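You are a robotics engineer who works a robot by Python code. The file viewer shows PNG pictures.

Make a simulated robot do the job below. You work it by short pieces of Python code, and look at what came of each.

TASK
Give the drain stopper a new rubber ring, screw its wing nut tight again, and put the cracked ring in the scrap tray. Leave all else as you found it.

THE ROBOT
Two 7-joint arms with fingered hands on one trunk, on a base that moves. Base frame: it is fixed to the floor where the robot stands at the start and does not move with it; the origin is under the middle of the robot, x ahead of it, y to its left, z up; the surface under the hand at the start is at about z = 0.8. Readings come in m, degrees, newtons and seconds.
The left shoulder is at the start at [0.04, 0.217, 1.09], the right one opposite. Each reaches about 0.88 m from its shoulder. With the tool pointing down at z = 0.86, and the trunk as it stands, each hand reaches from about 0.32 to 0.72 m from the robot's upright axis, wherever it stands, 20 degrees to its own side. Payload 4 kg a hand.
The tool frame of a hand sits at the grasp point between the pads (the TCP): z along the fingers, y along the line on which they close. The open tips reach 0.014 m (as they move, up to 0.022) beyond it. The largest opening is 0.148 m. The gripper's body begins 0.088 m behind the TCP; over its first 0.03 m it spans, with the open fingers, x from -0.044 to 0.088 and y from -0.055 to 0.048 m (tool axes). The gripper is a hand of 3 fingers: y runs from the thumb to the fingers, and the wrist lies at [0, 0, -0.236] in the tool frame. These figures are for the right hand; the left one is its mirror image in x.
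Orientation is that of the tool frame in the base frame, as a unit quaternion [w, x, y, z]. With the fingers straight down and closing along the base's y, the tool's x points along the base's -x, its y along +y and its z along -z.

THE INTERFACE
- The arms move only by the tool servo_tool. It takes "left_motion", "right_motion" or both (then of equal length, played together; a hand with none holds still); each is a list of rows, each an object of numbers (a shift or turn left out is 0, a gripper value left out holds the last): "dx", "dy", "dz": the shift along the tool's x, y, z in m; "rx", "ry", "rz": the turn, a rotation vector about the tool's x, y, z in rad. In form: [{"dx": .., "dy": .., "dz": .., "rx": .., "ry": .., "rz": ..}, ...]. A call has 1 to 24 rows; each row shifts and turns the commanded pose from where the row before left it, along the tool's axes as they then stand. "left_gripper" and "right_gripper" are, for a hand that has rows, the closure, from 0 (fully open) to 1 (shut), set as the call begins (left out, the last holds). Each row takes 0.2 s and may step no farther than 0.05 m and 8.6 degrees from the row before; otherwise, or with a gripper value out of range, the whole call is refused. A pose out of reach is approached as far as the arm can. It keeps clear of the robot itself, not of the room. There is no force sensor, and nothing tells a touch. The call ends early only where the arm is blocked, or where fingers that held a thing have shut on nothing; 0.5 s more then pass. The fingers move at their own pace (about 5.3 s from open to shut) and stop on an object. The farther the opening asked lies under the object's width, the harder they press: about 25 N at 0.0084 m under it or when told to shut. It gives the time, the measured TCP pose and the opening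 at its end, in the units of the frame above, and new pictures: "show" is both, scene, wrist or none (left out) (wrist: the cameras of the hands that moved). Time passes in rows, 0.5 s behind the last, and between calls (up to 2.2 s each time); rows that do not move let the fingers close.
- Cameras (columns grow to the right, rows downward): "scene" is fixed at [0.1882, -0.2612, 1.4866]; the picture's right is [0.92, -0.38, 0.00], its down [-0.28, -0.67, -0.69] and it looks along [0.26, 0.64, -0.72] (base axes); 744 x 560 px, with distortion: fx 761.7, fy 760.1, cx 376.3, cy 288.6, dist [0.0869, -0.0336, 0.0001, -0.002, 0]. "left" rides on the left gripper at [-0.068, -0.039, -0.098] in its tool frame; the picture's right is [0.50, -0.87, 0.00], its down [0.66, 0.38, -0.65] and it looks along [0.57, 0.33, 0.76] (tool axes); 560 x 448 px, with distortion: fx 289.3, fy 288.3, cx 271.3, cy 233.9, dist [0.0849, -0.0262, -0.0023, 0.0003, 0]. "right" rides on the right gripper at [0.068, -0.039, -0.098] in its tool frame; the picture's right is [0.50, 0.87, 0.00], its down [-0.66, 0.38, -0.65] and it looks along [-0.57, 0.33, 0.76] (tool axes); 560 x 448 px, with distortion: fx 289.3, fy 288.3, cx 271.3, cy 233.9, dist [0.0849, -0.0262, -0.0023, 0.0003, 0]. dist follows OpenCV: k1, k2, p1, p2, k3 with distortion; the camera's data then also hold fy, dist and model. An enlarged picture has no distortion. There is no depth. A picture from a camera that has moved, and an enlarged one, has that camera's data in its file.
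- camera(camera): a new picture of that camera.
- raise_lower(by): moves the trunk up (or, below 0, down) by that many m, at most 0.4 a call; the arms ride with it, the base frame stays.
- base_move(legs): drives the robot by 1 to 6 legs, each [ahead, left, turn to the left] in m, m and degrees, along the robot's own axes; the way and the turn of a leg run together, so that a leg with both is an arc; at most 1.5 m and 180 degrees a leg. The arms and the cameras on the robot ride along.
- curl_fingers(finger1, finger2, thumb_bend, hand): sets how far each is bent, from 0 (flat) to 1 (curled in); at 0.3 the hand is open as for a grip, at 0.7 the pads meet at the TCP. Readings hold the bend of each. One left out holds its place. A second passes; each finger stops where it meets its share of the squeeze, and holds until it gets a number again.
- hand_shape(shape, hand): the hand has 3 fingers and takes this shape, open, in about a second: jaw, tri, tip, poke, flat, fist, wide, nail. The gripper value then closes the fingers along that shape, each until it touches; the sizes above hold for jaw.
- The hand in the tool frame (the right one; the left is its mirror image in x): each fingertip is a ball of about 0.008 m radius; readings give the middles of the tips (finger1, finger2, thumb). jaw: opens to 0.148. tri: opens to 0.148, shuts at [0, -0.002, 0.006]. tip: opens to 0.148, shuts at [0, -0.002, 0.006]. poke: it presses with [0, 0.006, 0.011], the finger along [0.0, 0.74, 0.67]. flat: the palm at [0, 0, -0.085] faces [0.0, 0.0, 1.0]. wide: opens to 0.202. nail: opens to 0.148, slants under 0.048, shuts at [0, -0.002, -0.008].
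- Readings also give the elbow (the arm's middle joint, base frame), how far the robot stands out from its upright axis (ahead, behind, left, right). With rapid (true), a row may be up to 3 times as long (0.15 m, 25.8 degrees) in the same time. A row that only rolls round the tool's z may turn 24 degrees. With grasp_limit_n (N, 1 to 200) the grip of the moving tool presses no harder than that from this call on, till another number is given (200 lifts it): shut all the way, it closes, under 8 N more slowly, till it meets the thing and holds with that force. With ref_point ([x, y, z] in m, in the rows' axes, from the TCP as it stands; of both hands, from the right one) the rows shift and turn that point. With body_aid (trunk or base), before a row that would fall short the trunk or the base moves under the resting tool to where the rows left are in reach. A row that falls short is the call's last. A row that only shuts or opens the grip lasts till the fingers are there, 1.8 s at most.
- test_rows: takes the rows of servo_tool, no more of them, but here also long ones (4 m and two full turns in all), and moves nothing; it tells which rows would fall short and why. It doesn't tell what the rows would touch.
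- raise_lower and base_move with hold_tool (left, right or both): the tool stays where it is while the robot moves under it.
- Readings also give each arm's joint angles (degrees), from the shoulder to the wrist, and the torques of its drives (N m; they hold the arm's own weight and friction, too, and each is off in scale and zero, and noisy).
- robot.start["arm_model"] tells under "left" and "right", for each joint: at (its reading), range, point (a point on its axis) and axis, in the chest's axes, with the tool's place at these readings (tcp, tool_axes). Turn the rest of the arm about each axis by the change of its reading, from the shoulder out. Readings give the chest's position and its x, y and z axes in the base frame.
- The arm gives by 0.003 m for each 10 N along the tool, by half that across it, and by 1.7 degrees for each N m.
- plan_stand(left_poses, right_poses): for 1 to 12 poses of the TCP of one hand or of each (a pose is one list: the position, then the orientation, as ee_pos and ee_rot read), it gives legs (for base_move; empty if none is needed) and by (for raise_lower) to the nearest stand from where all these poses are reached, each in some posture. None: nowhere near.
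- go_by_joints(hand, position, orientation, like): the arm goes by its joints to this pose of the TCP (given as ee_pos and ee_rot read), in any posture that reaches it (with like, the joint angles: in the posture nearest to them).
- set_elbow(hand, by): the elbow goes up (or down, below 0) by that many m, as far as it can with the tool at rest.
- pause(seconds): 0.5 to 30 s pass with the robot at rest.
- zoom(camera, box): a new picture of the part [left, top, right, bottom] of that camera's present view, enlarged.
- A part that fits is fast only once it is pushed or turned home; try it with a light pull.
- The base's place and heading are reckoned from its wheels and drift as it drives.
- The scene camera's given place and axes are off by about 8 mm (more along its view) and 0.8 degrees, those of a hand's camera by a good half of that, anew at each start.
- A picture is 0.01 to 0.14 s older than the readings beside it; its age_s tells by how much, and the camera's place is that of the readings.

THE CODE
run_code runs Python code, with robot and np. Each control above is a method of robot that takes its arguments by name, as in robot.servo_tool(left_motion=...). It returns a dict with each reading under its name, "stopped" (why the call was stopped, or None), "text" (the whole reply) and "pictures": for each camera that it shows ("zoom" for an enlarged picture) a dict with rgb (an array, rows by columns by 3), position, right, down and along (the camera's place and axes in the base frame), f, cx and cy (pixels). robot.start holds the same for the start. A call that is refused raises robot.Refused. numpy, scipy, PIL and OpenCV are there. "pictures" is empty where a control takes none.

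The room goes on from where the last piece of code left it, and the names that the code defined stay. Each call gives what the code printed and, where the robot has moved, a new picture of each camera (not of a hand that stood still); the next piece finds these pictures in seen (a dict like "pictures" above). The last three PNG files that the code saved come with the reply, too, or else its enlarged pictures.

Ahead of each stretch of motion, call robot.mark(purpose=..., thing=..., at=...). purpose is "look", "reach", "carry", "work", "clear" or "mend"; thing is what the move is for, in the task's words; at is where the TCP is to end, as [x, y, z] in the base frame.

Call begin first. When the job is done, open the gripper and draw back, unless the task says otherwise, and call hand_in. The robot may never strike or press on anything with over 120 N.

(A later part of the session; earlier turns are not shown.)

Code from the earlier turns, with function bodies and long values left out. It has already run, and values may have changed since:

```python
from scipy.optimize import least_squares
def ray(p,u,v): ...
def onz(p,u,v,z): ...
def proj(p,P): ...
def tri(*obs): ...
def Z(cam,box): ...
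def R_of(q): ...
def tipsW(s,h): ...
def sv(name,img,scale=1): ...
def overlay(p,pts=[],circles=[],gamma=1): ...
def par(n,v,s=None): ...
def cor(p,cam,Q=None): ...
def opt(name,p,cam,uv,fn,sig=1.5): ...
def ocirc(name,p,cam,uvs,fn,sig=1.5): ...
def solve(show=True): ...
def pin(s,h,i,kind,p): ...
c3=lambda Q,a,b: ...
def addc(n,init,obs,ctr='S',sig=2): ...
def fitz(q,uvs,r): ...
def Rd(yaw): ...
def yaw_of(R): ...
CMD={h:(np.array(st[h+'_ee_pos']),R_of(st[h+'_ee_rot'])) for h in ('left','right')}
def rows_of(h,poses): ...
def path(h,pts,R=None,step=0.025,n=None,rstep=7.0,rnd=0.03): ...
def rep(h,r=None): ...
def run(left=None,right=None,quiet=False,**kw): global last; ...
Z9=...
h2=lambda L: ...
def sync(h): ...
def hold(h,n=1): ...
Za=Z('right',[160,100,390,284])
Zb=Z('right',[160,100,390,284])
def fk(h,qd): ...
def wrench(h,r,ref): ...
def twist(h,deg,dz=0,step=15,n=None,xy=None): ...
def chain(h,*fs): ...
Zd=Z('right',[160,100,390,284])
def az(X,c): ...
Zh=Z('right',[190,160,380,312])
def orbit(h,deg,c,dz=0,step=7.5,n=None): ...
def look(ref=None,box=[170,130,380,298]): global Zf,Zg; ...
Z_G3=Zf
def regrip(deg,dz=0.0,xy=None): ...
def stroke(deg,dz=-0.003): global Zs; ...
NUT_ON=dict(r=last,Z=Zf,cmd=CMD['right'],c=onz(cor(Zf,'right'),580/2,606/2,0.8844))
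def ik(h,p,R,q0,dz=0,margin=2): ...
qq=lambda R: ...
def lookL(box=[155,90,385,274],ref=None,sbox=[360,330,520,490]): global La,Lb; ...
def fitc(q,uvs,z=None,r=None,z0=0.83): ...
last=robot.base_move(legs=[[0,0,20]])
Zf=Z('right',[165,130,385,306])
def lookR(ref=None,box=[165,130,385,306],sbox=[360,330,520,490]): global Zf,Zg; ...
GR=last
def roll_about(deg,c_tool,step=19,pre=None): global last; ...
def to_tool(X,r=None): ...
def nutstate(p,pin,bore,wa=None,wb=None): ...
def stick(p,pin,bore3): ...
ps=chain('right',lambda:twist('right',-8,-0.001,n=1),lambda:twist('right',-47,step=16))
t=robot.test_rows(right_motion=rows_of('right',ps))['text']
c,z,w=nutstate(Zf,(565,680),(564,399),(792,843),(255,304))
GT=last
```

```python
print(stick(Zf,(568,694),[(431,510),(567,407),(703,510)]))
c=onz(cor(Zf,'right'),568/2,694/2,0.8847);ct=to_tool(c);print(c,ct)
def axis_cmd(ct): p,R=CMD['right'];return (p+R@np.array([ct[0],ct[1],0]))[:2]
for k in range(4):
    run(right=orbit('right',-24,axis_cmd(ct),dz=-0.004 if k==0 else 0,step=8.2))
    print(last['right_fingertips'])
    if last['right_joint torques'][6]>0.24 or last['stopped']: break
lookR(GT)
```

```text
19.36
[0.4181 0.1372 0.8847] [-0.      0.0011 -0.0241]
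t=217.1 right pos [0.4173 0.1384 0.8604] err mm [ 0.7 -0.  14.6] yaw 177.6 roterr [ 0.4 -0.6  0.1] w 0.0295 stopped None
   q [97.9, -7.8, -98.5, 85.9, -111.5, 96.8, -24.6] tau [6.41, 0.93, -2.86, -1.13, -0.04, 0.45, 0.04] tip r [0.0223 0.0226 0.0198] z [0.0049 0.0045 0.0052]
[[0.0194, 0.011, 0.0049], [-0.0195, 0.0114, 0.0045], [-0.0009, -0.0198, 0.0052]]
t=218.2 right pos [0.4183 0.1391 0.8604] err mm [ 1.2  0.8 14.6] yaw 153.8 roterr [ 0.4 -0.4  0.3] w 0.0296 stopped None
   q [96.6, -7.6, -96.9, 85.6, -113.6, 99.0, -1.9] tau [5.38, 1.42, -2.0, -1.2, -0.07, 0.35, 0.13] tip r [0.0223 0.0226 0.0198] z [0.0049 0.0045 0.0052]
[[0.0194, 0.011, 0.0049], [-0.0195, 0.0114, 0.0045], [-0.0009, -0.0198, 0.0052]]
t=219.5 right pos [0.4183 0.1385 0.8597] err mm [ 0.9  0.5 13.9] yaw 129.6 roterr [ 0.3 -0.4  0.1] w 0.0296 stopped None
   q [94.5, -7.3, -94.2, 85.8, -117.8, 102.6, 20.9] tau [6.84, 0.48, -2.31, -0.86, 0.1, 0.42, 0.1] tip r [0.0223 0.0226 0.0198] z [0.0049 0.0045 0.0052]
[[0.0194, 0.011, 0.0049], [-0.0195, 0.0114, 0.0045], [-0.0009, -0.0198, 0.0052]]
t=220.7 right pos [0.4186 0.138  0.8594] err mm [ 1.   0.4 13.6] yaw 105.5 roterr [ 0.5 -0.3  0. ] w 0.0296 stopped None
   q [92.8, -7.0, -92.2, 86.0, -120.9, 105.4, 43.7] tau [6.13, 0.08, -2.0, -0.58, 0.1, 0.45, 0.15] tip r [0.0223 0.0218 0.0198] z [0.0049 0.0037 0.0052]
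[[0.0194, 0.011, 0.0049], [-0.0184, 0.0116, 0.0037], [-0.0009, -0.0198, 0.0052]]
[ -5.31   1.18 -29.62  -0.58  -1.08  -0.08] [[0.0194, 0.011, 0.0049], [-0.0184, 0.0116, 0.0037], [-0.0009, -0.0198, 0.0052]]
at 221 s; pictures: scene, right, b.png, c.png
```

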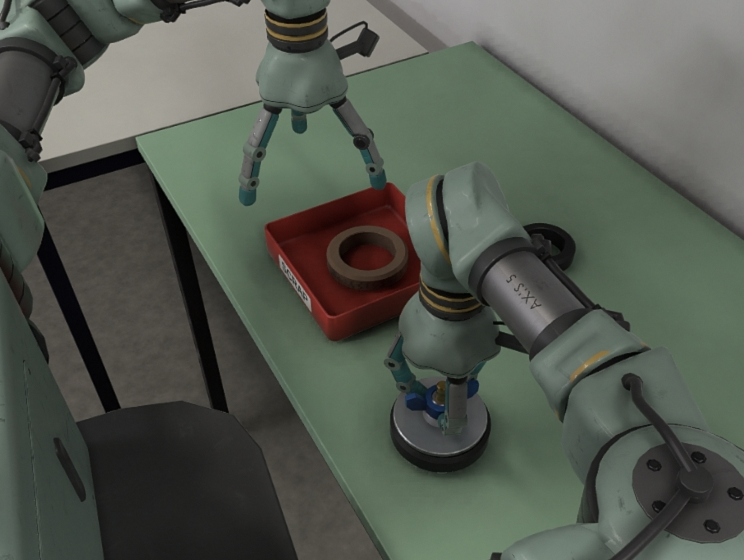

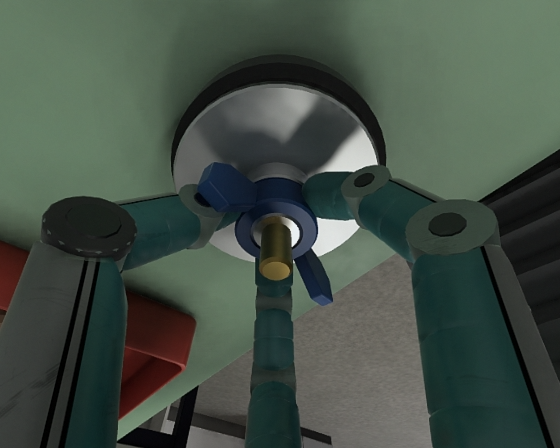

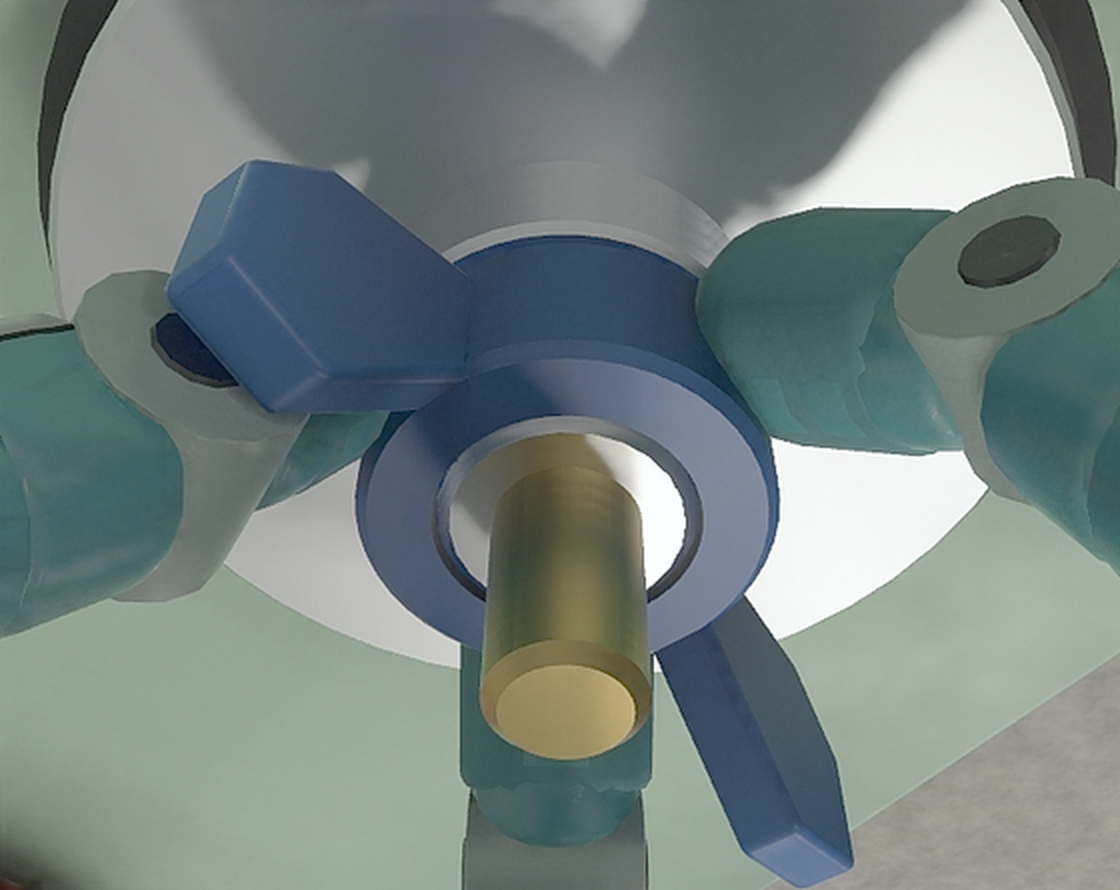

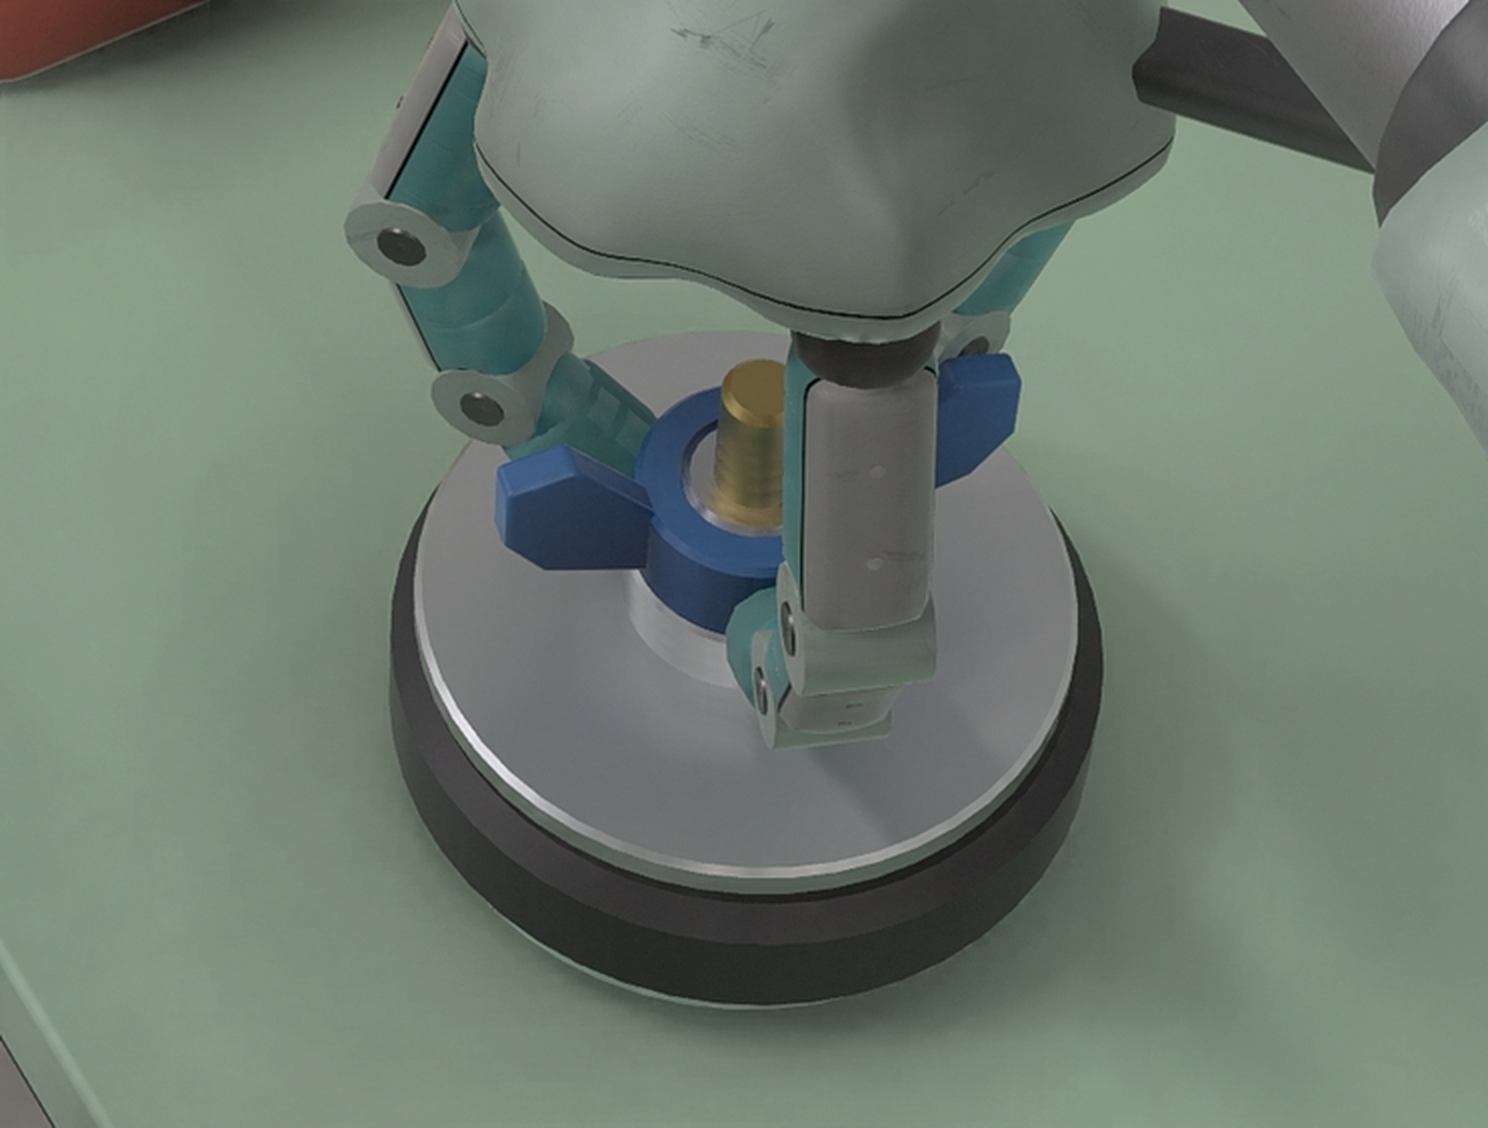

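```python
print(stick(Zf,(566,712),[(431,519),(567,416),(703,519)]))
E=[Z('scene',[382,385,502,476])]
for k in range(4):
    run(right=orbit('right',-16,axis_cmd(ct),dz=-0.002 if k==0 else 0,step=8.2))
    print(last['right_fingertips']);E.append(Z('scene',[382,385,502,476]))
    if last['right_joint torques'][6]>0.33 or last['stopped']: break
lookR(GT)
```

```text
20.06
t=221.7 right pos [0.4208 0.1387 0.8603] err mm [ 3.1  1.4 16.5] yaw 90.0 roterr [ 0.2 -0.2  0.5] w 0.0303 stopped None
   q [91.7, -7.2, -91.0, 85.4, -122.8, 107.4, 58.0] tau [4.71, 1.32, -3.28, -1.19, 0.06, 0.74, 0.23] tip r [0.0231 0.0217 0.0189] z [0.0058 0.0032 0.0037]
[[0.0203, 0.011, 0.0058], [-0.0175, 0.0128, 0.0032], [-0.0004, -0.0189, 0.0037]]
t=222.7 right pos [0.4211 0.1384 0.8601] err mm [ 3.5  1.4 16.3] yaw 74.2 roterr [ 0.1 -0.8  0.7] w 0.0307 stopped None
   q [90.7, -7.2, -89.7, 85.7, -125.4, 109.6, 73.0] tau [4.85, 1.55, -3.33, -1.13, 0.8, 1.46, 0.39] tip r [0.0238 0.019  0.0189] z [0.0055 0.0028 0.0037]
[[0.0222, 0.0086, 0.0055], [-0.0137, 0.0131, 0.0028], [-0.0004, -0.0189, 0.0037]]
[ -6.89  -2.47 -31.26  -0.57  -0.84  -0.33] [[0.0222, 0.0086, 0.0055], [-0.0137, 0.0131, 0.0028], [-0.0004, -0.0189, 0.0037]]
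at 223 s; pictures: scene, right, b.png, c.png
```

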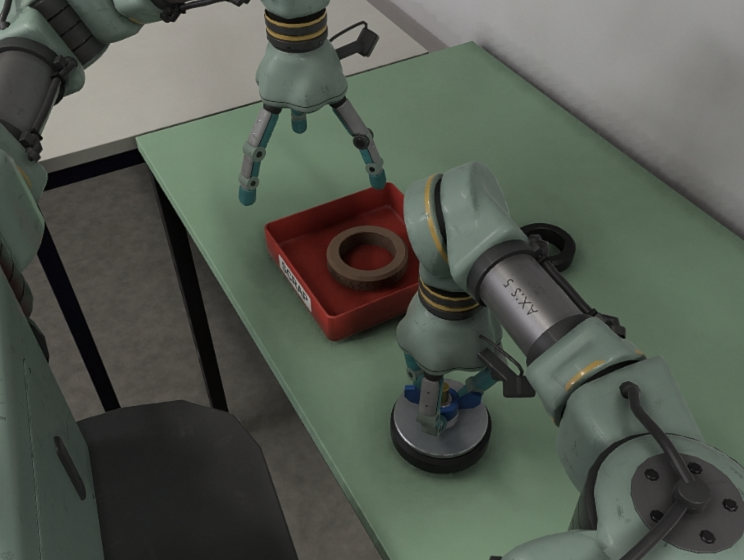

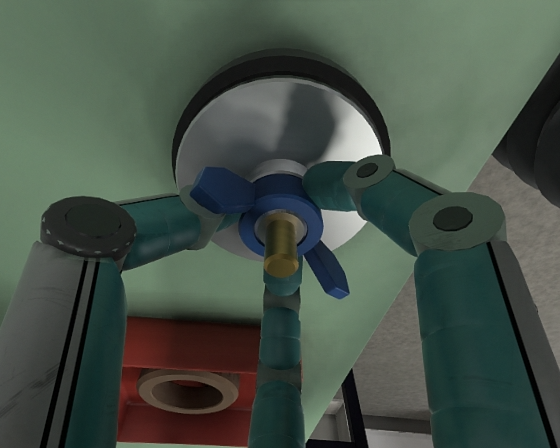

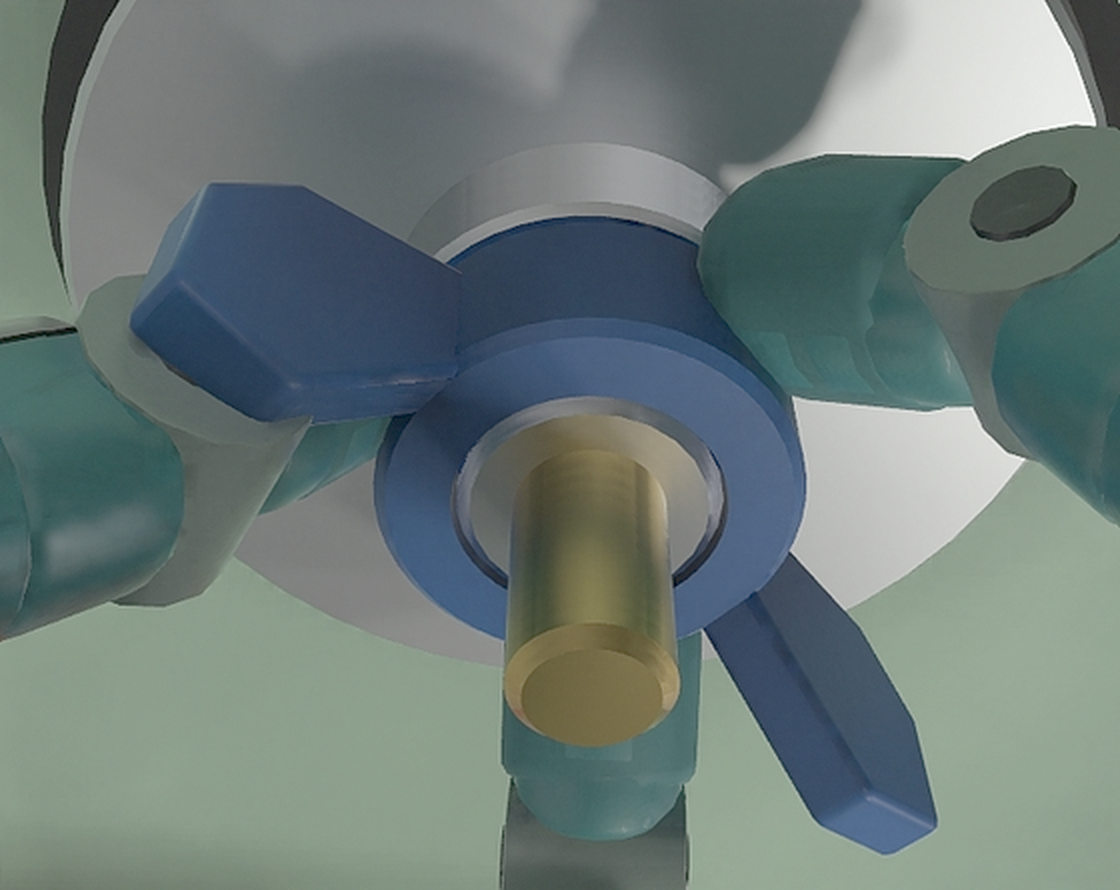

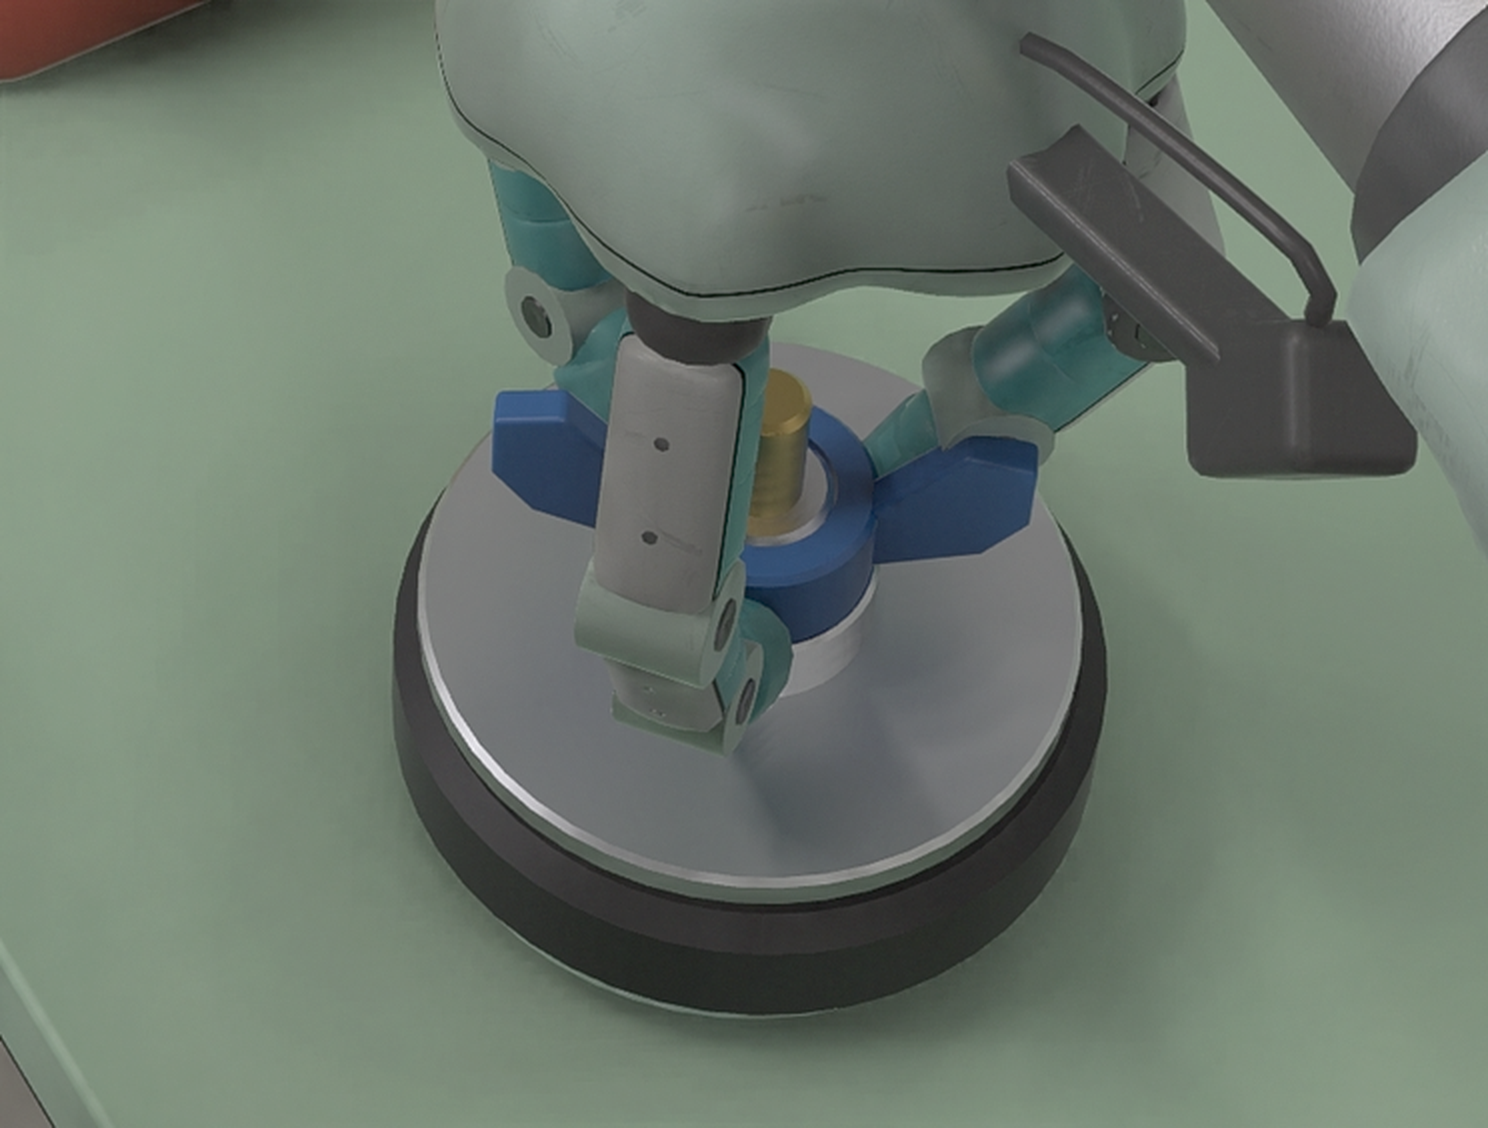

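```python
print(stick(Zf,(592,697),[(452,499),(590,396),(727,499)]))
from scipy.ndimage import map_coordinates,gaussian_filter1d
def ripple(p,cam,c,z,r0,a0,a1,w=0.003,ch=None,sign=0):
    q=cor(p,cam);im=p['rgb'].astype(float);im=im.mean(2) if ch is None else im@np.array(ch)
    A=np.radians(np.arange(a0,a1,0.25));rs=np.arange(r0-w,r0+w,0.00004);out=[]
    for a in A:
        uv=proj(q,np.c_[c[0]+rs*np.cos(a),c[1]+rs*np.sin(a),0*rs+z]);g=gaussian_filter1d(map_coordinates(im,[uv[:,1],uv[:,0]],order=1),6,order=1)
        g=g*sign if sign else abs(g);i=np.clip(np.argmax(g),1,len(g)-2);out.append(rs[i]+0.00004*0.5*(g[i-1]-g[i+1])/(g[i-1]-2*g[i]+g[i+1]-1e-12))
    r=np.array(out);x=(A-A.mean());res=np.clip(r-np.polyval(np.polyfit(x,r,6),x),-2e-4,2e-4)
    F={N:np.mean(res*np.exp(1j*N*A))*2 for N in (24,32,36,40,48,56,64,72)}
    return {N:(round(abs(v)*1e3,3),round(np.degrees(np.angle(v))/N,2)) for N,v in F.items() if abs(v)>0.6*max(map(abs,F.values()))}
for e in E:
    print('ring',ripple(e,'scene',[0.419,0.136],0.8125,0.0513,255,310,sign=1),'ring L',ripple(e,'scene',[0.419,0.136],0.8125,0.0513,165,240,sign=1),'plate',ripple(e,'scene',[0.4185,0.137],0.8315,0.048,185,300,sign=-1,w=0.002))
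```

```text
20.34
ring {48: (np.float64(0.049), np.float64(-0.17))} ring L {48: (np.float64(0.035), np.float64(0.79))} plate {24: (np.float64(0.043), np.float64(6.29)), 48: (np.float64(0.028), np.float64(-3.27))}
ring {48: (np.float64(0.046), np.float64(-0.61))} ring L {48: (np.float64(0.034), np.float64(0.6))} plate {24: (np.float64(0.043), np.float64(6.92)), 48: (np.float64(0.026), np.float64(-3.42))}
ring {48: (np.float64(0.039), np.float64(-2.8))} ring L {48: (np.float64(0.03), np.float64(0.01))} plate {24: (np.float64(0.021), np.float64(6.35)), 40: (np.float64(0.023), np.float64(2.13)), 48: (np.float64(0.014), np.float64(2.22)), 72: (np.float64(0.014), np.float64(1.68))}
at 223 s; pictures: none, as the robot has not moved
```

```python
c=onz(cor(Zf,'right'),592/2,697/2,0.8847);ct=to_tool(c);print(c,ct)
W=[Zf]
for k in range(3):
    run(right=orbit('right',-8,axis_cmd(ct+np.array([0.001,-0.0003,0])*k),n=2))
    print(last['right_fingertips']);E.append(Z('scene',[382,385,502,476]));W.append(Z('right',[165,130,385,306]))
    if last['right_joint torques'][6]>0.7 or last['stopped'] or last['right_fingertips'][1][0]>-0.008: break
lookR(GT)
sv('a.png',np.hstack([overlay(w,gamma=.6) for w in W[1:]]))
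```

```text
[0.4177 0.1364 0.8847] [ 0.0027  0.0025 -0.0246]
t=223.8 right pos [0.421  0.1375 0.8584] err mm [ 3.2  1.  14.6] yaw 65.8 roterr [-0.  -0.4  0.3] w 0.0308 stopped None
   q [88.7, -7.2, -87.8, 85.6, -128.9, 112.6, 79.6] tau [4.5, 1.12, -2.51, -0.32, 0.77, 1.03, 0.4] tip r [0.0238 0.019  0.0189] z [0.0055 0.0028 0.0037]
[[0.0222, 0.0086, 0.0055], [-0.0137, 0.0131, 0.0028], [-0.0004, -0.0189, 0.0037]]
t=224.7 right pos [0.4205 0.1377 0.8589] err mm [ 2.4  1.7 15.1] yaw 58.0 roterr [ 0.1 -0.4  0.5] w 0.0309 stopped None
   q [88.1, -7.0, -86.9, 85.7, -130.2, 113.7, 86.7] tau [3.71, 1.14, -2.71, -0.13, 0.95, 1.22, 0.5] tip r [0.0252 0.02   0.0189] z [0.0062 0.003  0.0037]
[[0.0237, 0.0085, 0.0062], [-0.0134, 0.0148, 0.003], [-0.0004, -0.0189, 0.0037]]
t=225.6 right pos [0.4217 0.1363 0.8582] err mm [ 3.2  0.9 14.4] yaw 50.2 roterr [-0.3 -0.2  0.7] w 0.0308 stopped None
   q [87.5, -7.1, -86.3, 85.5, -131.5, 115.1, 93.6] tau [5.14, 0.1, -1.94, -0.46, 0.6, 0.76, 0.37] tip r [0.0273 0.0188 0.0189] z [0.0061 0.0017 0.0037]
[[0.0263, 0.0072, 0.0061], [-0.0112, 0.0151, 0.0017], [-0.0004, -0.0189, 0.0037]]
[ -8.85   1.43 -29.59  -0.57  -1.34  -0.29] [[0.0263, 0.0072, 0.0061], [-0.0112, 0.0151, 0.0017], [-0.0004, -0.0189, 0.0037]]
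at 226 s; pictures: scene, right, b.png, c.png, a.png
```

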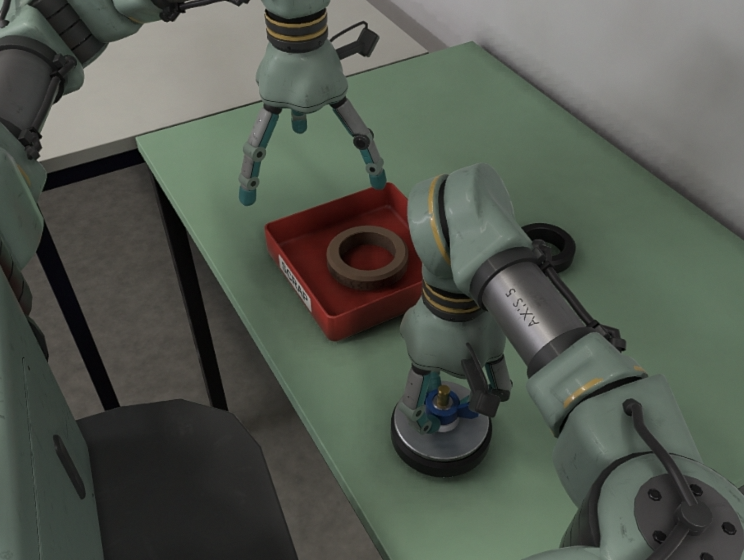

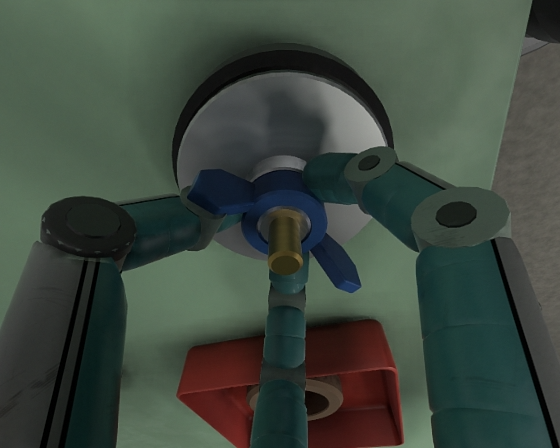

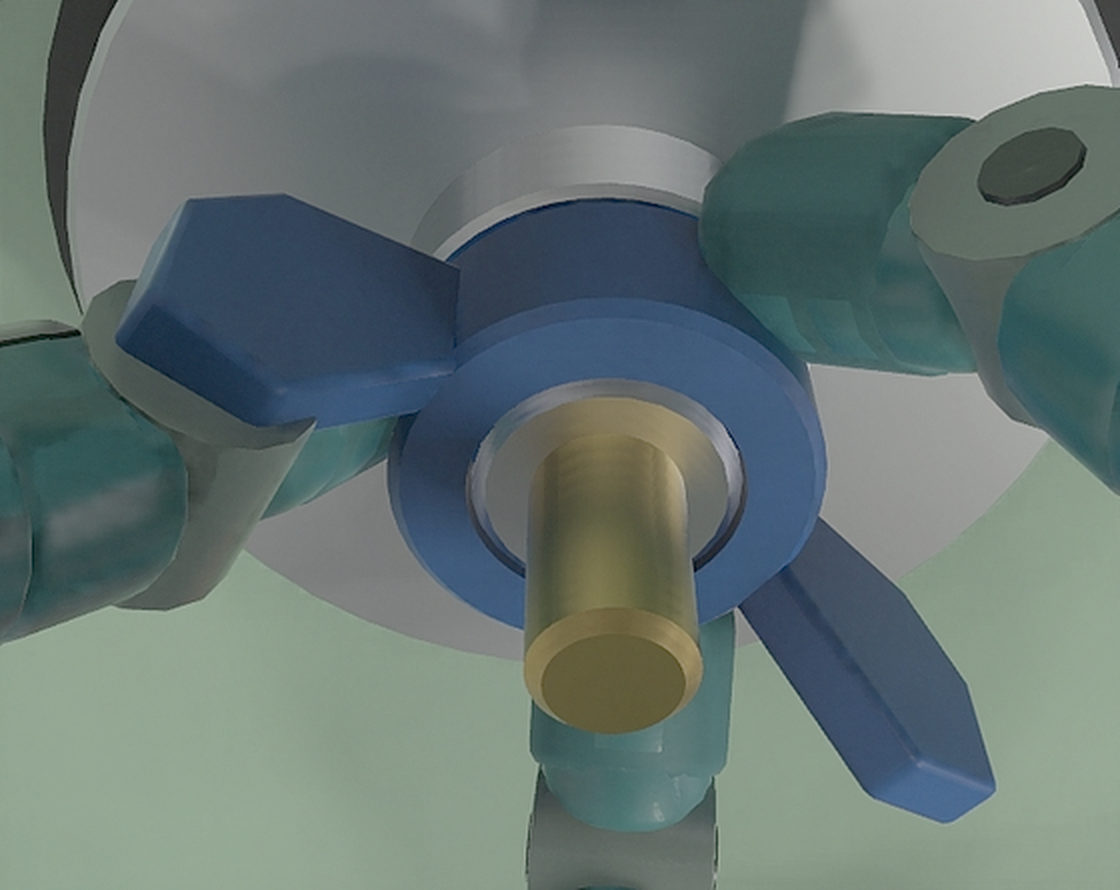

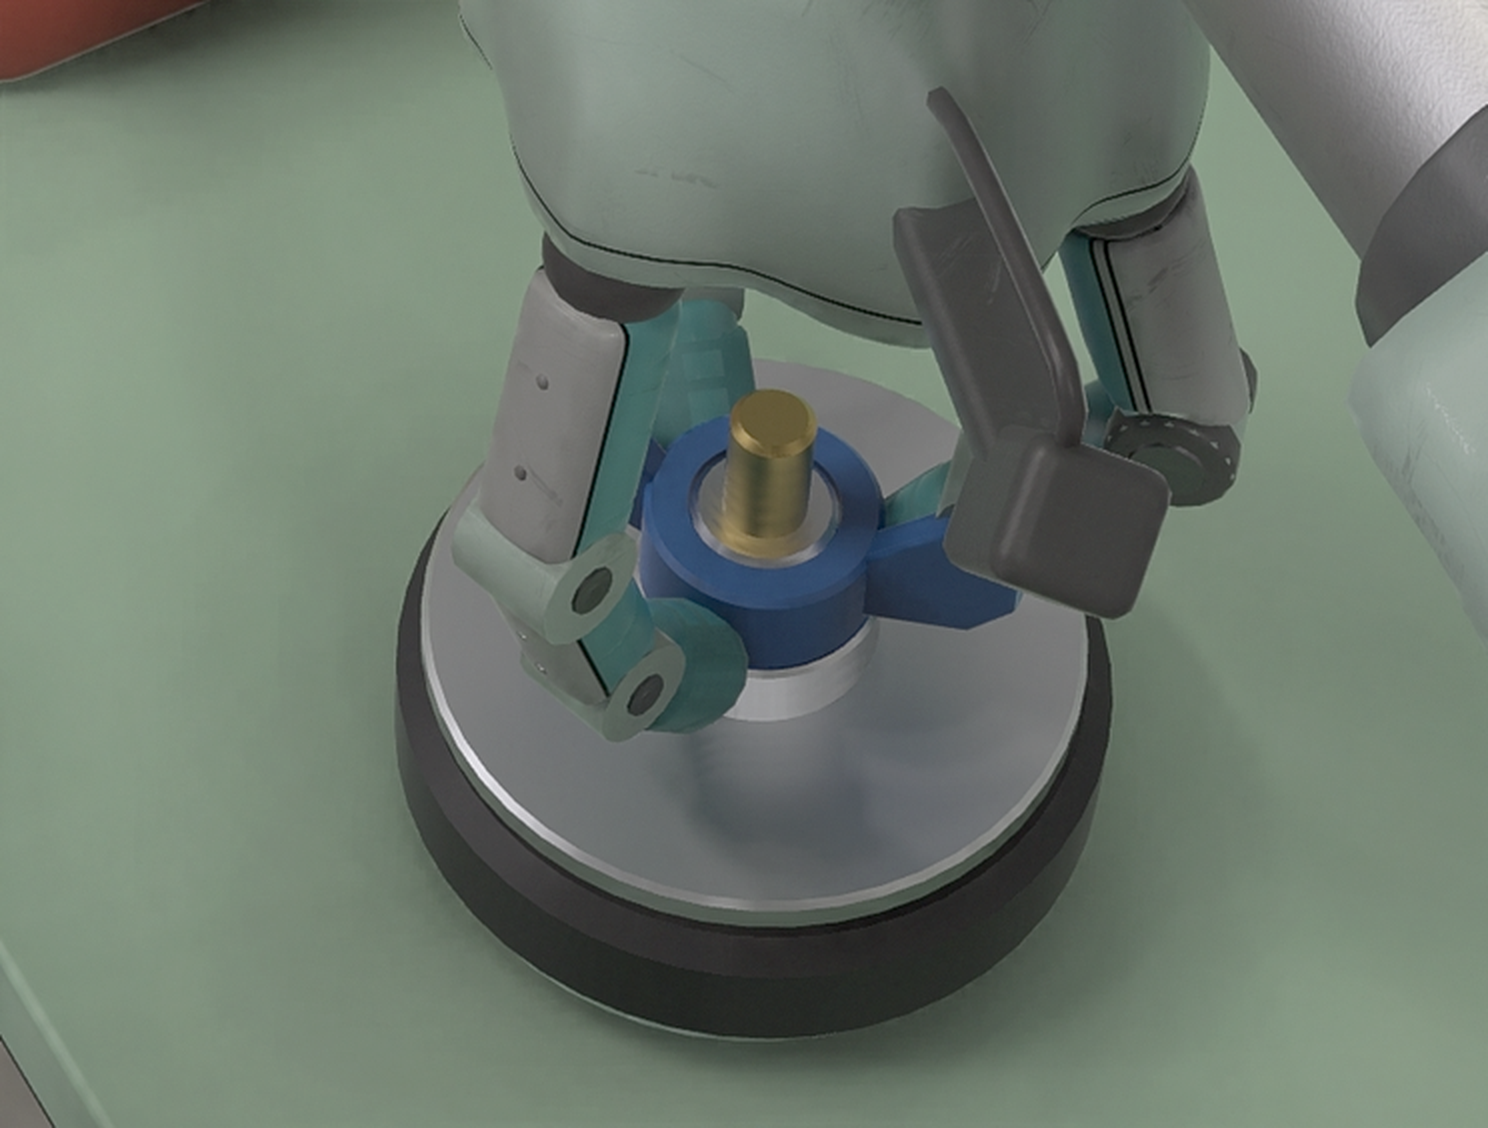

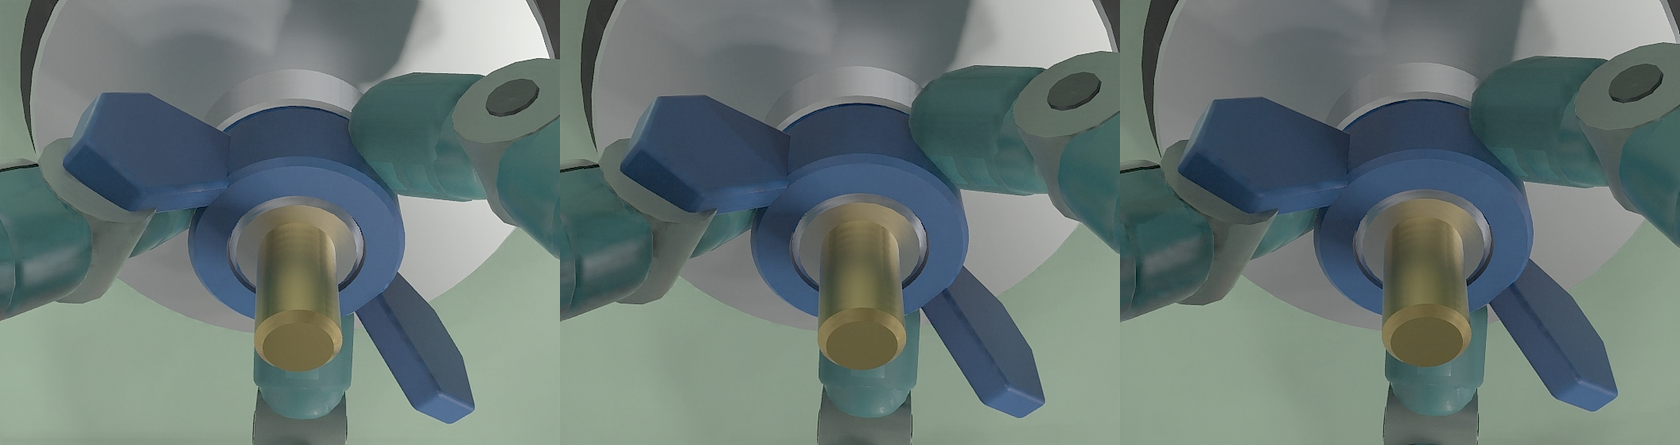

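```python
def edgepts(p,cam,c,z,r0,angs,w=0.003,sign=0,ch=None):
    q=cor(p,cam);im=p['rgb'].astype(float);im=im.mean(2) if ch is None else im@np.array(ch)
    rs=np.arange(r0-w,r0+w,0.00004);out=[]
    for a in np.radians(angs):
        uv=proj(q,np.c_[c[0]+rs*np.cos(a),c[1]+rs*np.sin(a),0*rs+z]);g=gaussian_filter1d(map_coordinates(im,[uv[:,1],uv[:,0]],order=1),6,order=1)
        g=g*sign if sign else abs(g);i=np.clip(np.argmax(g),1,len(g)-2);r=rs[i]+0.00004*np.clip(0.5*(g[i-1]-g[i+1])/(g[i-1]-2*g[i]+g[i+1]-1e-12),-1,1)
        out.append([c[0]+r*np.cos(a),c[1]+r*np.sin(a)])
    return np.array(out)
def facet(p,cam,c,z,r0,angs,N=48,**kw):
    for it in range(2):
        X=edgepts(p,cam,c,z,r0,angs,**kw)
        s=least_squares(lambda x:(np.linalg.norm(X-x[:2],axis=1)-x[2])*1e4,[c[0],c[1],r0],loss='soft_l1').x;c=s[:2]
    A=np.unwrap(np.arctan2(X[:,1]-c[1],X[:,0]-c[0]));r=np.linalg.norm(X-c,axis=1);x=A-A.mean()
    res=np.clip(r-np.polyval(np.polyfit(x,r,6),x),-1.5e-4,1.5e-4);v=np.mean(res*np.exp(1j*N*A))*2
    return c,round(s[2],4),round(abs(v)*1e3,3),round(np.degrees(np.angle(v))/N,2)
c=[0.419,0.136]
for e in E:
    f=facet(e,'scene',c,0.8125,0.0513,np.arange(165,315,0.3),sign=1,w=0.004);c=f[0];print(f)
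for w_,a,b in zip(W,[(439,412),(443,408),(456,401),(467,395)],[(107,178),(105,180),(103,183),(99,184)]):
    q=cor(w_,'right');print(az(onz(q,*a,0.8775),onz(q,*b,0.8775)))
print(stick(Zf,(614,683),[(466,480),(607,378),(746,480)]))
```

```text
(array([0.4176, 0.1361]), np.float64(0.0519), np.float64(0.044), np.float64(1.34))
(array([0.4176, 0.1359]), np.float64(0.0519), np.float64(0.042), np.float64(0.91))
(array([0.4174, 0.1345]), np.float64(0.0519), np.float64(0.046), np.float64(-0.96))
(array([0.4172, 0.1334]), np.float64(0.0519), np.float64(0.046), np.float64(-2.39))
(array([0.4169, 0.1324]), np.float64(0.0519), np.float64(0.041), np.float64(3.48))
(array([0.4164, 0.1311]), np.float64(0.052), np.float64(0.015), np.float64(-0.46))
150.68797124267442
143.58508521589047
138.43098156556485
132.71086348175876
20.22
at 226 s; pictures: none, as the robot has not moved
```

```python
print('loaded, at first',stick(Zh,(444,711),[(299,477),(453,372),(608,477)]),stick(Zd,(541,821),[(416,645),(545,542),(676,645)]))
ct=to_tool(onz(cor(Zf,'right'),614/2,683/2,0.8847));print(ct)
for k in range(2):
    run(right=orbit('right',-7,axis_cmd(ct+np.array([0.0005,-0.0003,0])*k),dz=-0.003 if k==0 else 0,n=2))
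    print(last['right_fingertips']);E.append(Z('scene',[382,390,502,481]));W.append(Z('right',[165,130,385,306]))
    if last['right_joint torques'][6]>0.75 or last['stopped'] or last['right_fingertips'][1][0]>-0.006: break
lookR(GT)
sv('a.png',np.hstack([overlay(w,gamma=.6) for w in W[3:]]))
c=[0.4164,0.1311]
for e in E[5:]:
    f=facet(e,'scene',c,0.8125,0.0513,np.arange(165,315,0.3),sign=1,w=0.004);c=f[0];print(f)
```

```text
loaded, at first 19.74 19.62
[ 0.0072  0.0005 -0.0265]
t=226.5 right pos [0.4237 0.1344 0.8582] err mm [ 4.6 -0.4 17.4] yaw 42.9 roterr [-0.3 -0.2  0.4] w 0.0307 stopped None
   q [86.8, -7.0, -85.6, 85.4, -132.7, 116.3, 99.9] tau [3.52, -1.01, -3.42, 0.06, 0.92, 0.72, 0.44] tip r [0.0282 0.0187 0.0182] z [0.0063 0.0016 0.0046]
[[0.0273, 0.0069, 0.0063], [-0.0099, 0.0159, 0.0016], [-0.0006, -0.0182, 0.0046]]
t=227.4 right pos [0.4219 0.135  0.8564] err mm [ 2.2  1.  15.6] yaw 36.5 roterr [-0.7  0.2  1. ] w 0.0314 stopped None
   q [86.3, -7.2, -85.1, 84.8, -133.6, 117.5, 105.3] tau [3.33, -0.07, -2.64, -0.5, 0.42, 0.23, 0.46] tip r [0.0281 0.0188 0.0182] z [0.0061 0.001  0.0046]
[[0.0274, 0.0061, 0.0061], [-0.0091, 0.0165, 0.001], [-0.0006, -0.0182, 0.0046]]
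[ -8.83   3.72 -34.11  -0.44  -1.41  -0.36] [[0.0274, 0.0061, 0.0061], [-0.0091, 0.0165, 0.001], [-0.0006, -0.0182, 0.0046]]
(array([0.4164, 0.1311]), np.float64(0.052), np.float64(0.014), np.float64(-0.53))
(array([0.4157, 0.1298]), np.float64(0.0519), np.float64(0.043), np.float64(-2.44))
(array([0.4151, 0.1292]), np.float64(0.0519), np.float64(0.046), np.float64(2.19))
at 227 s; pictures: scene, right, b.png, c.png, a.png
```

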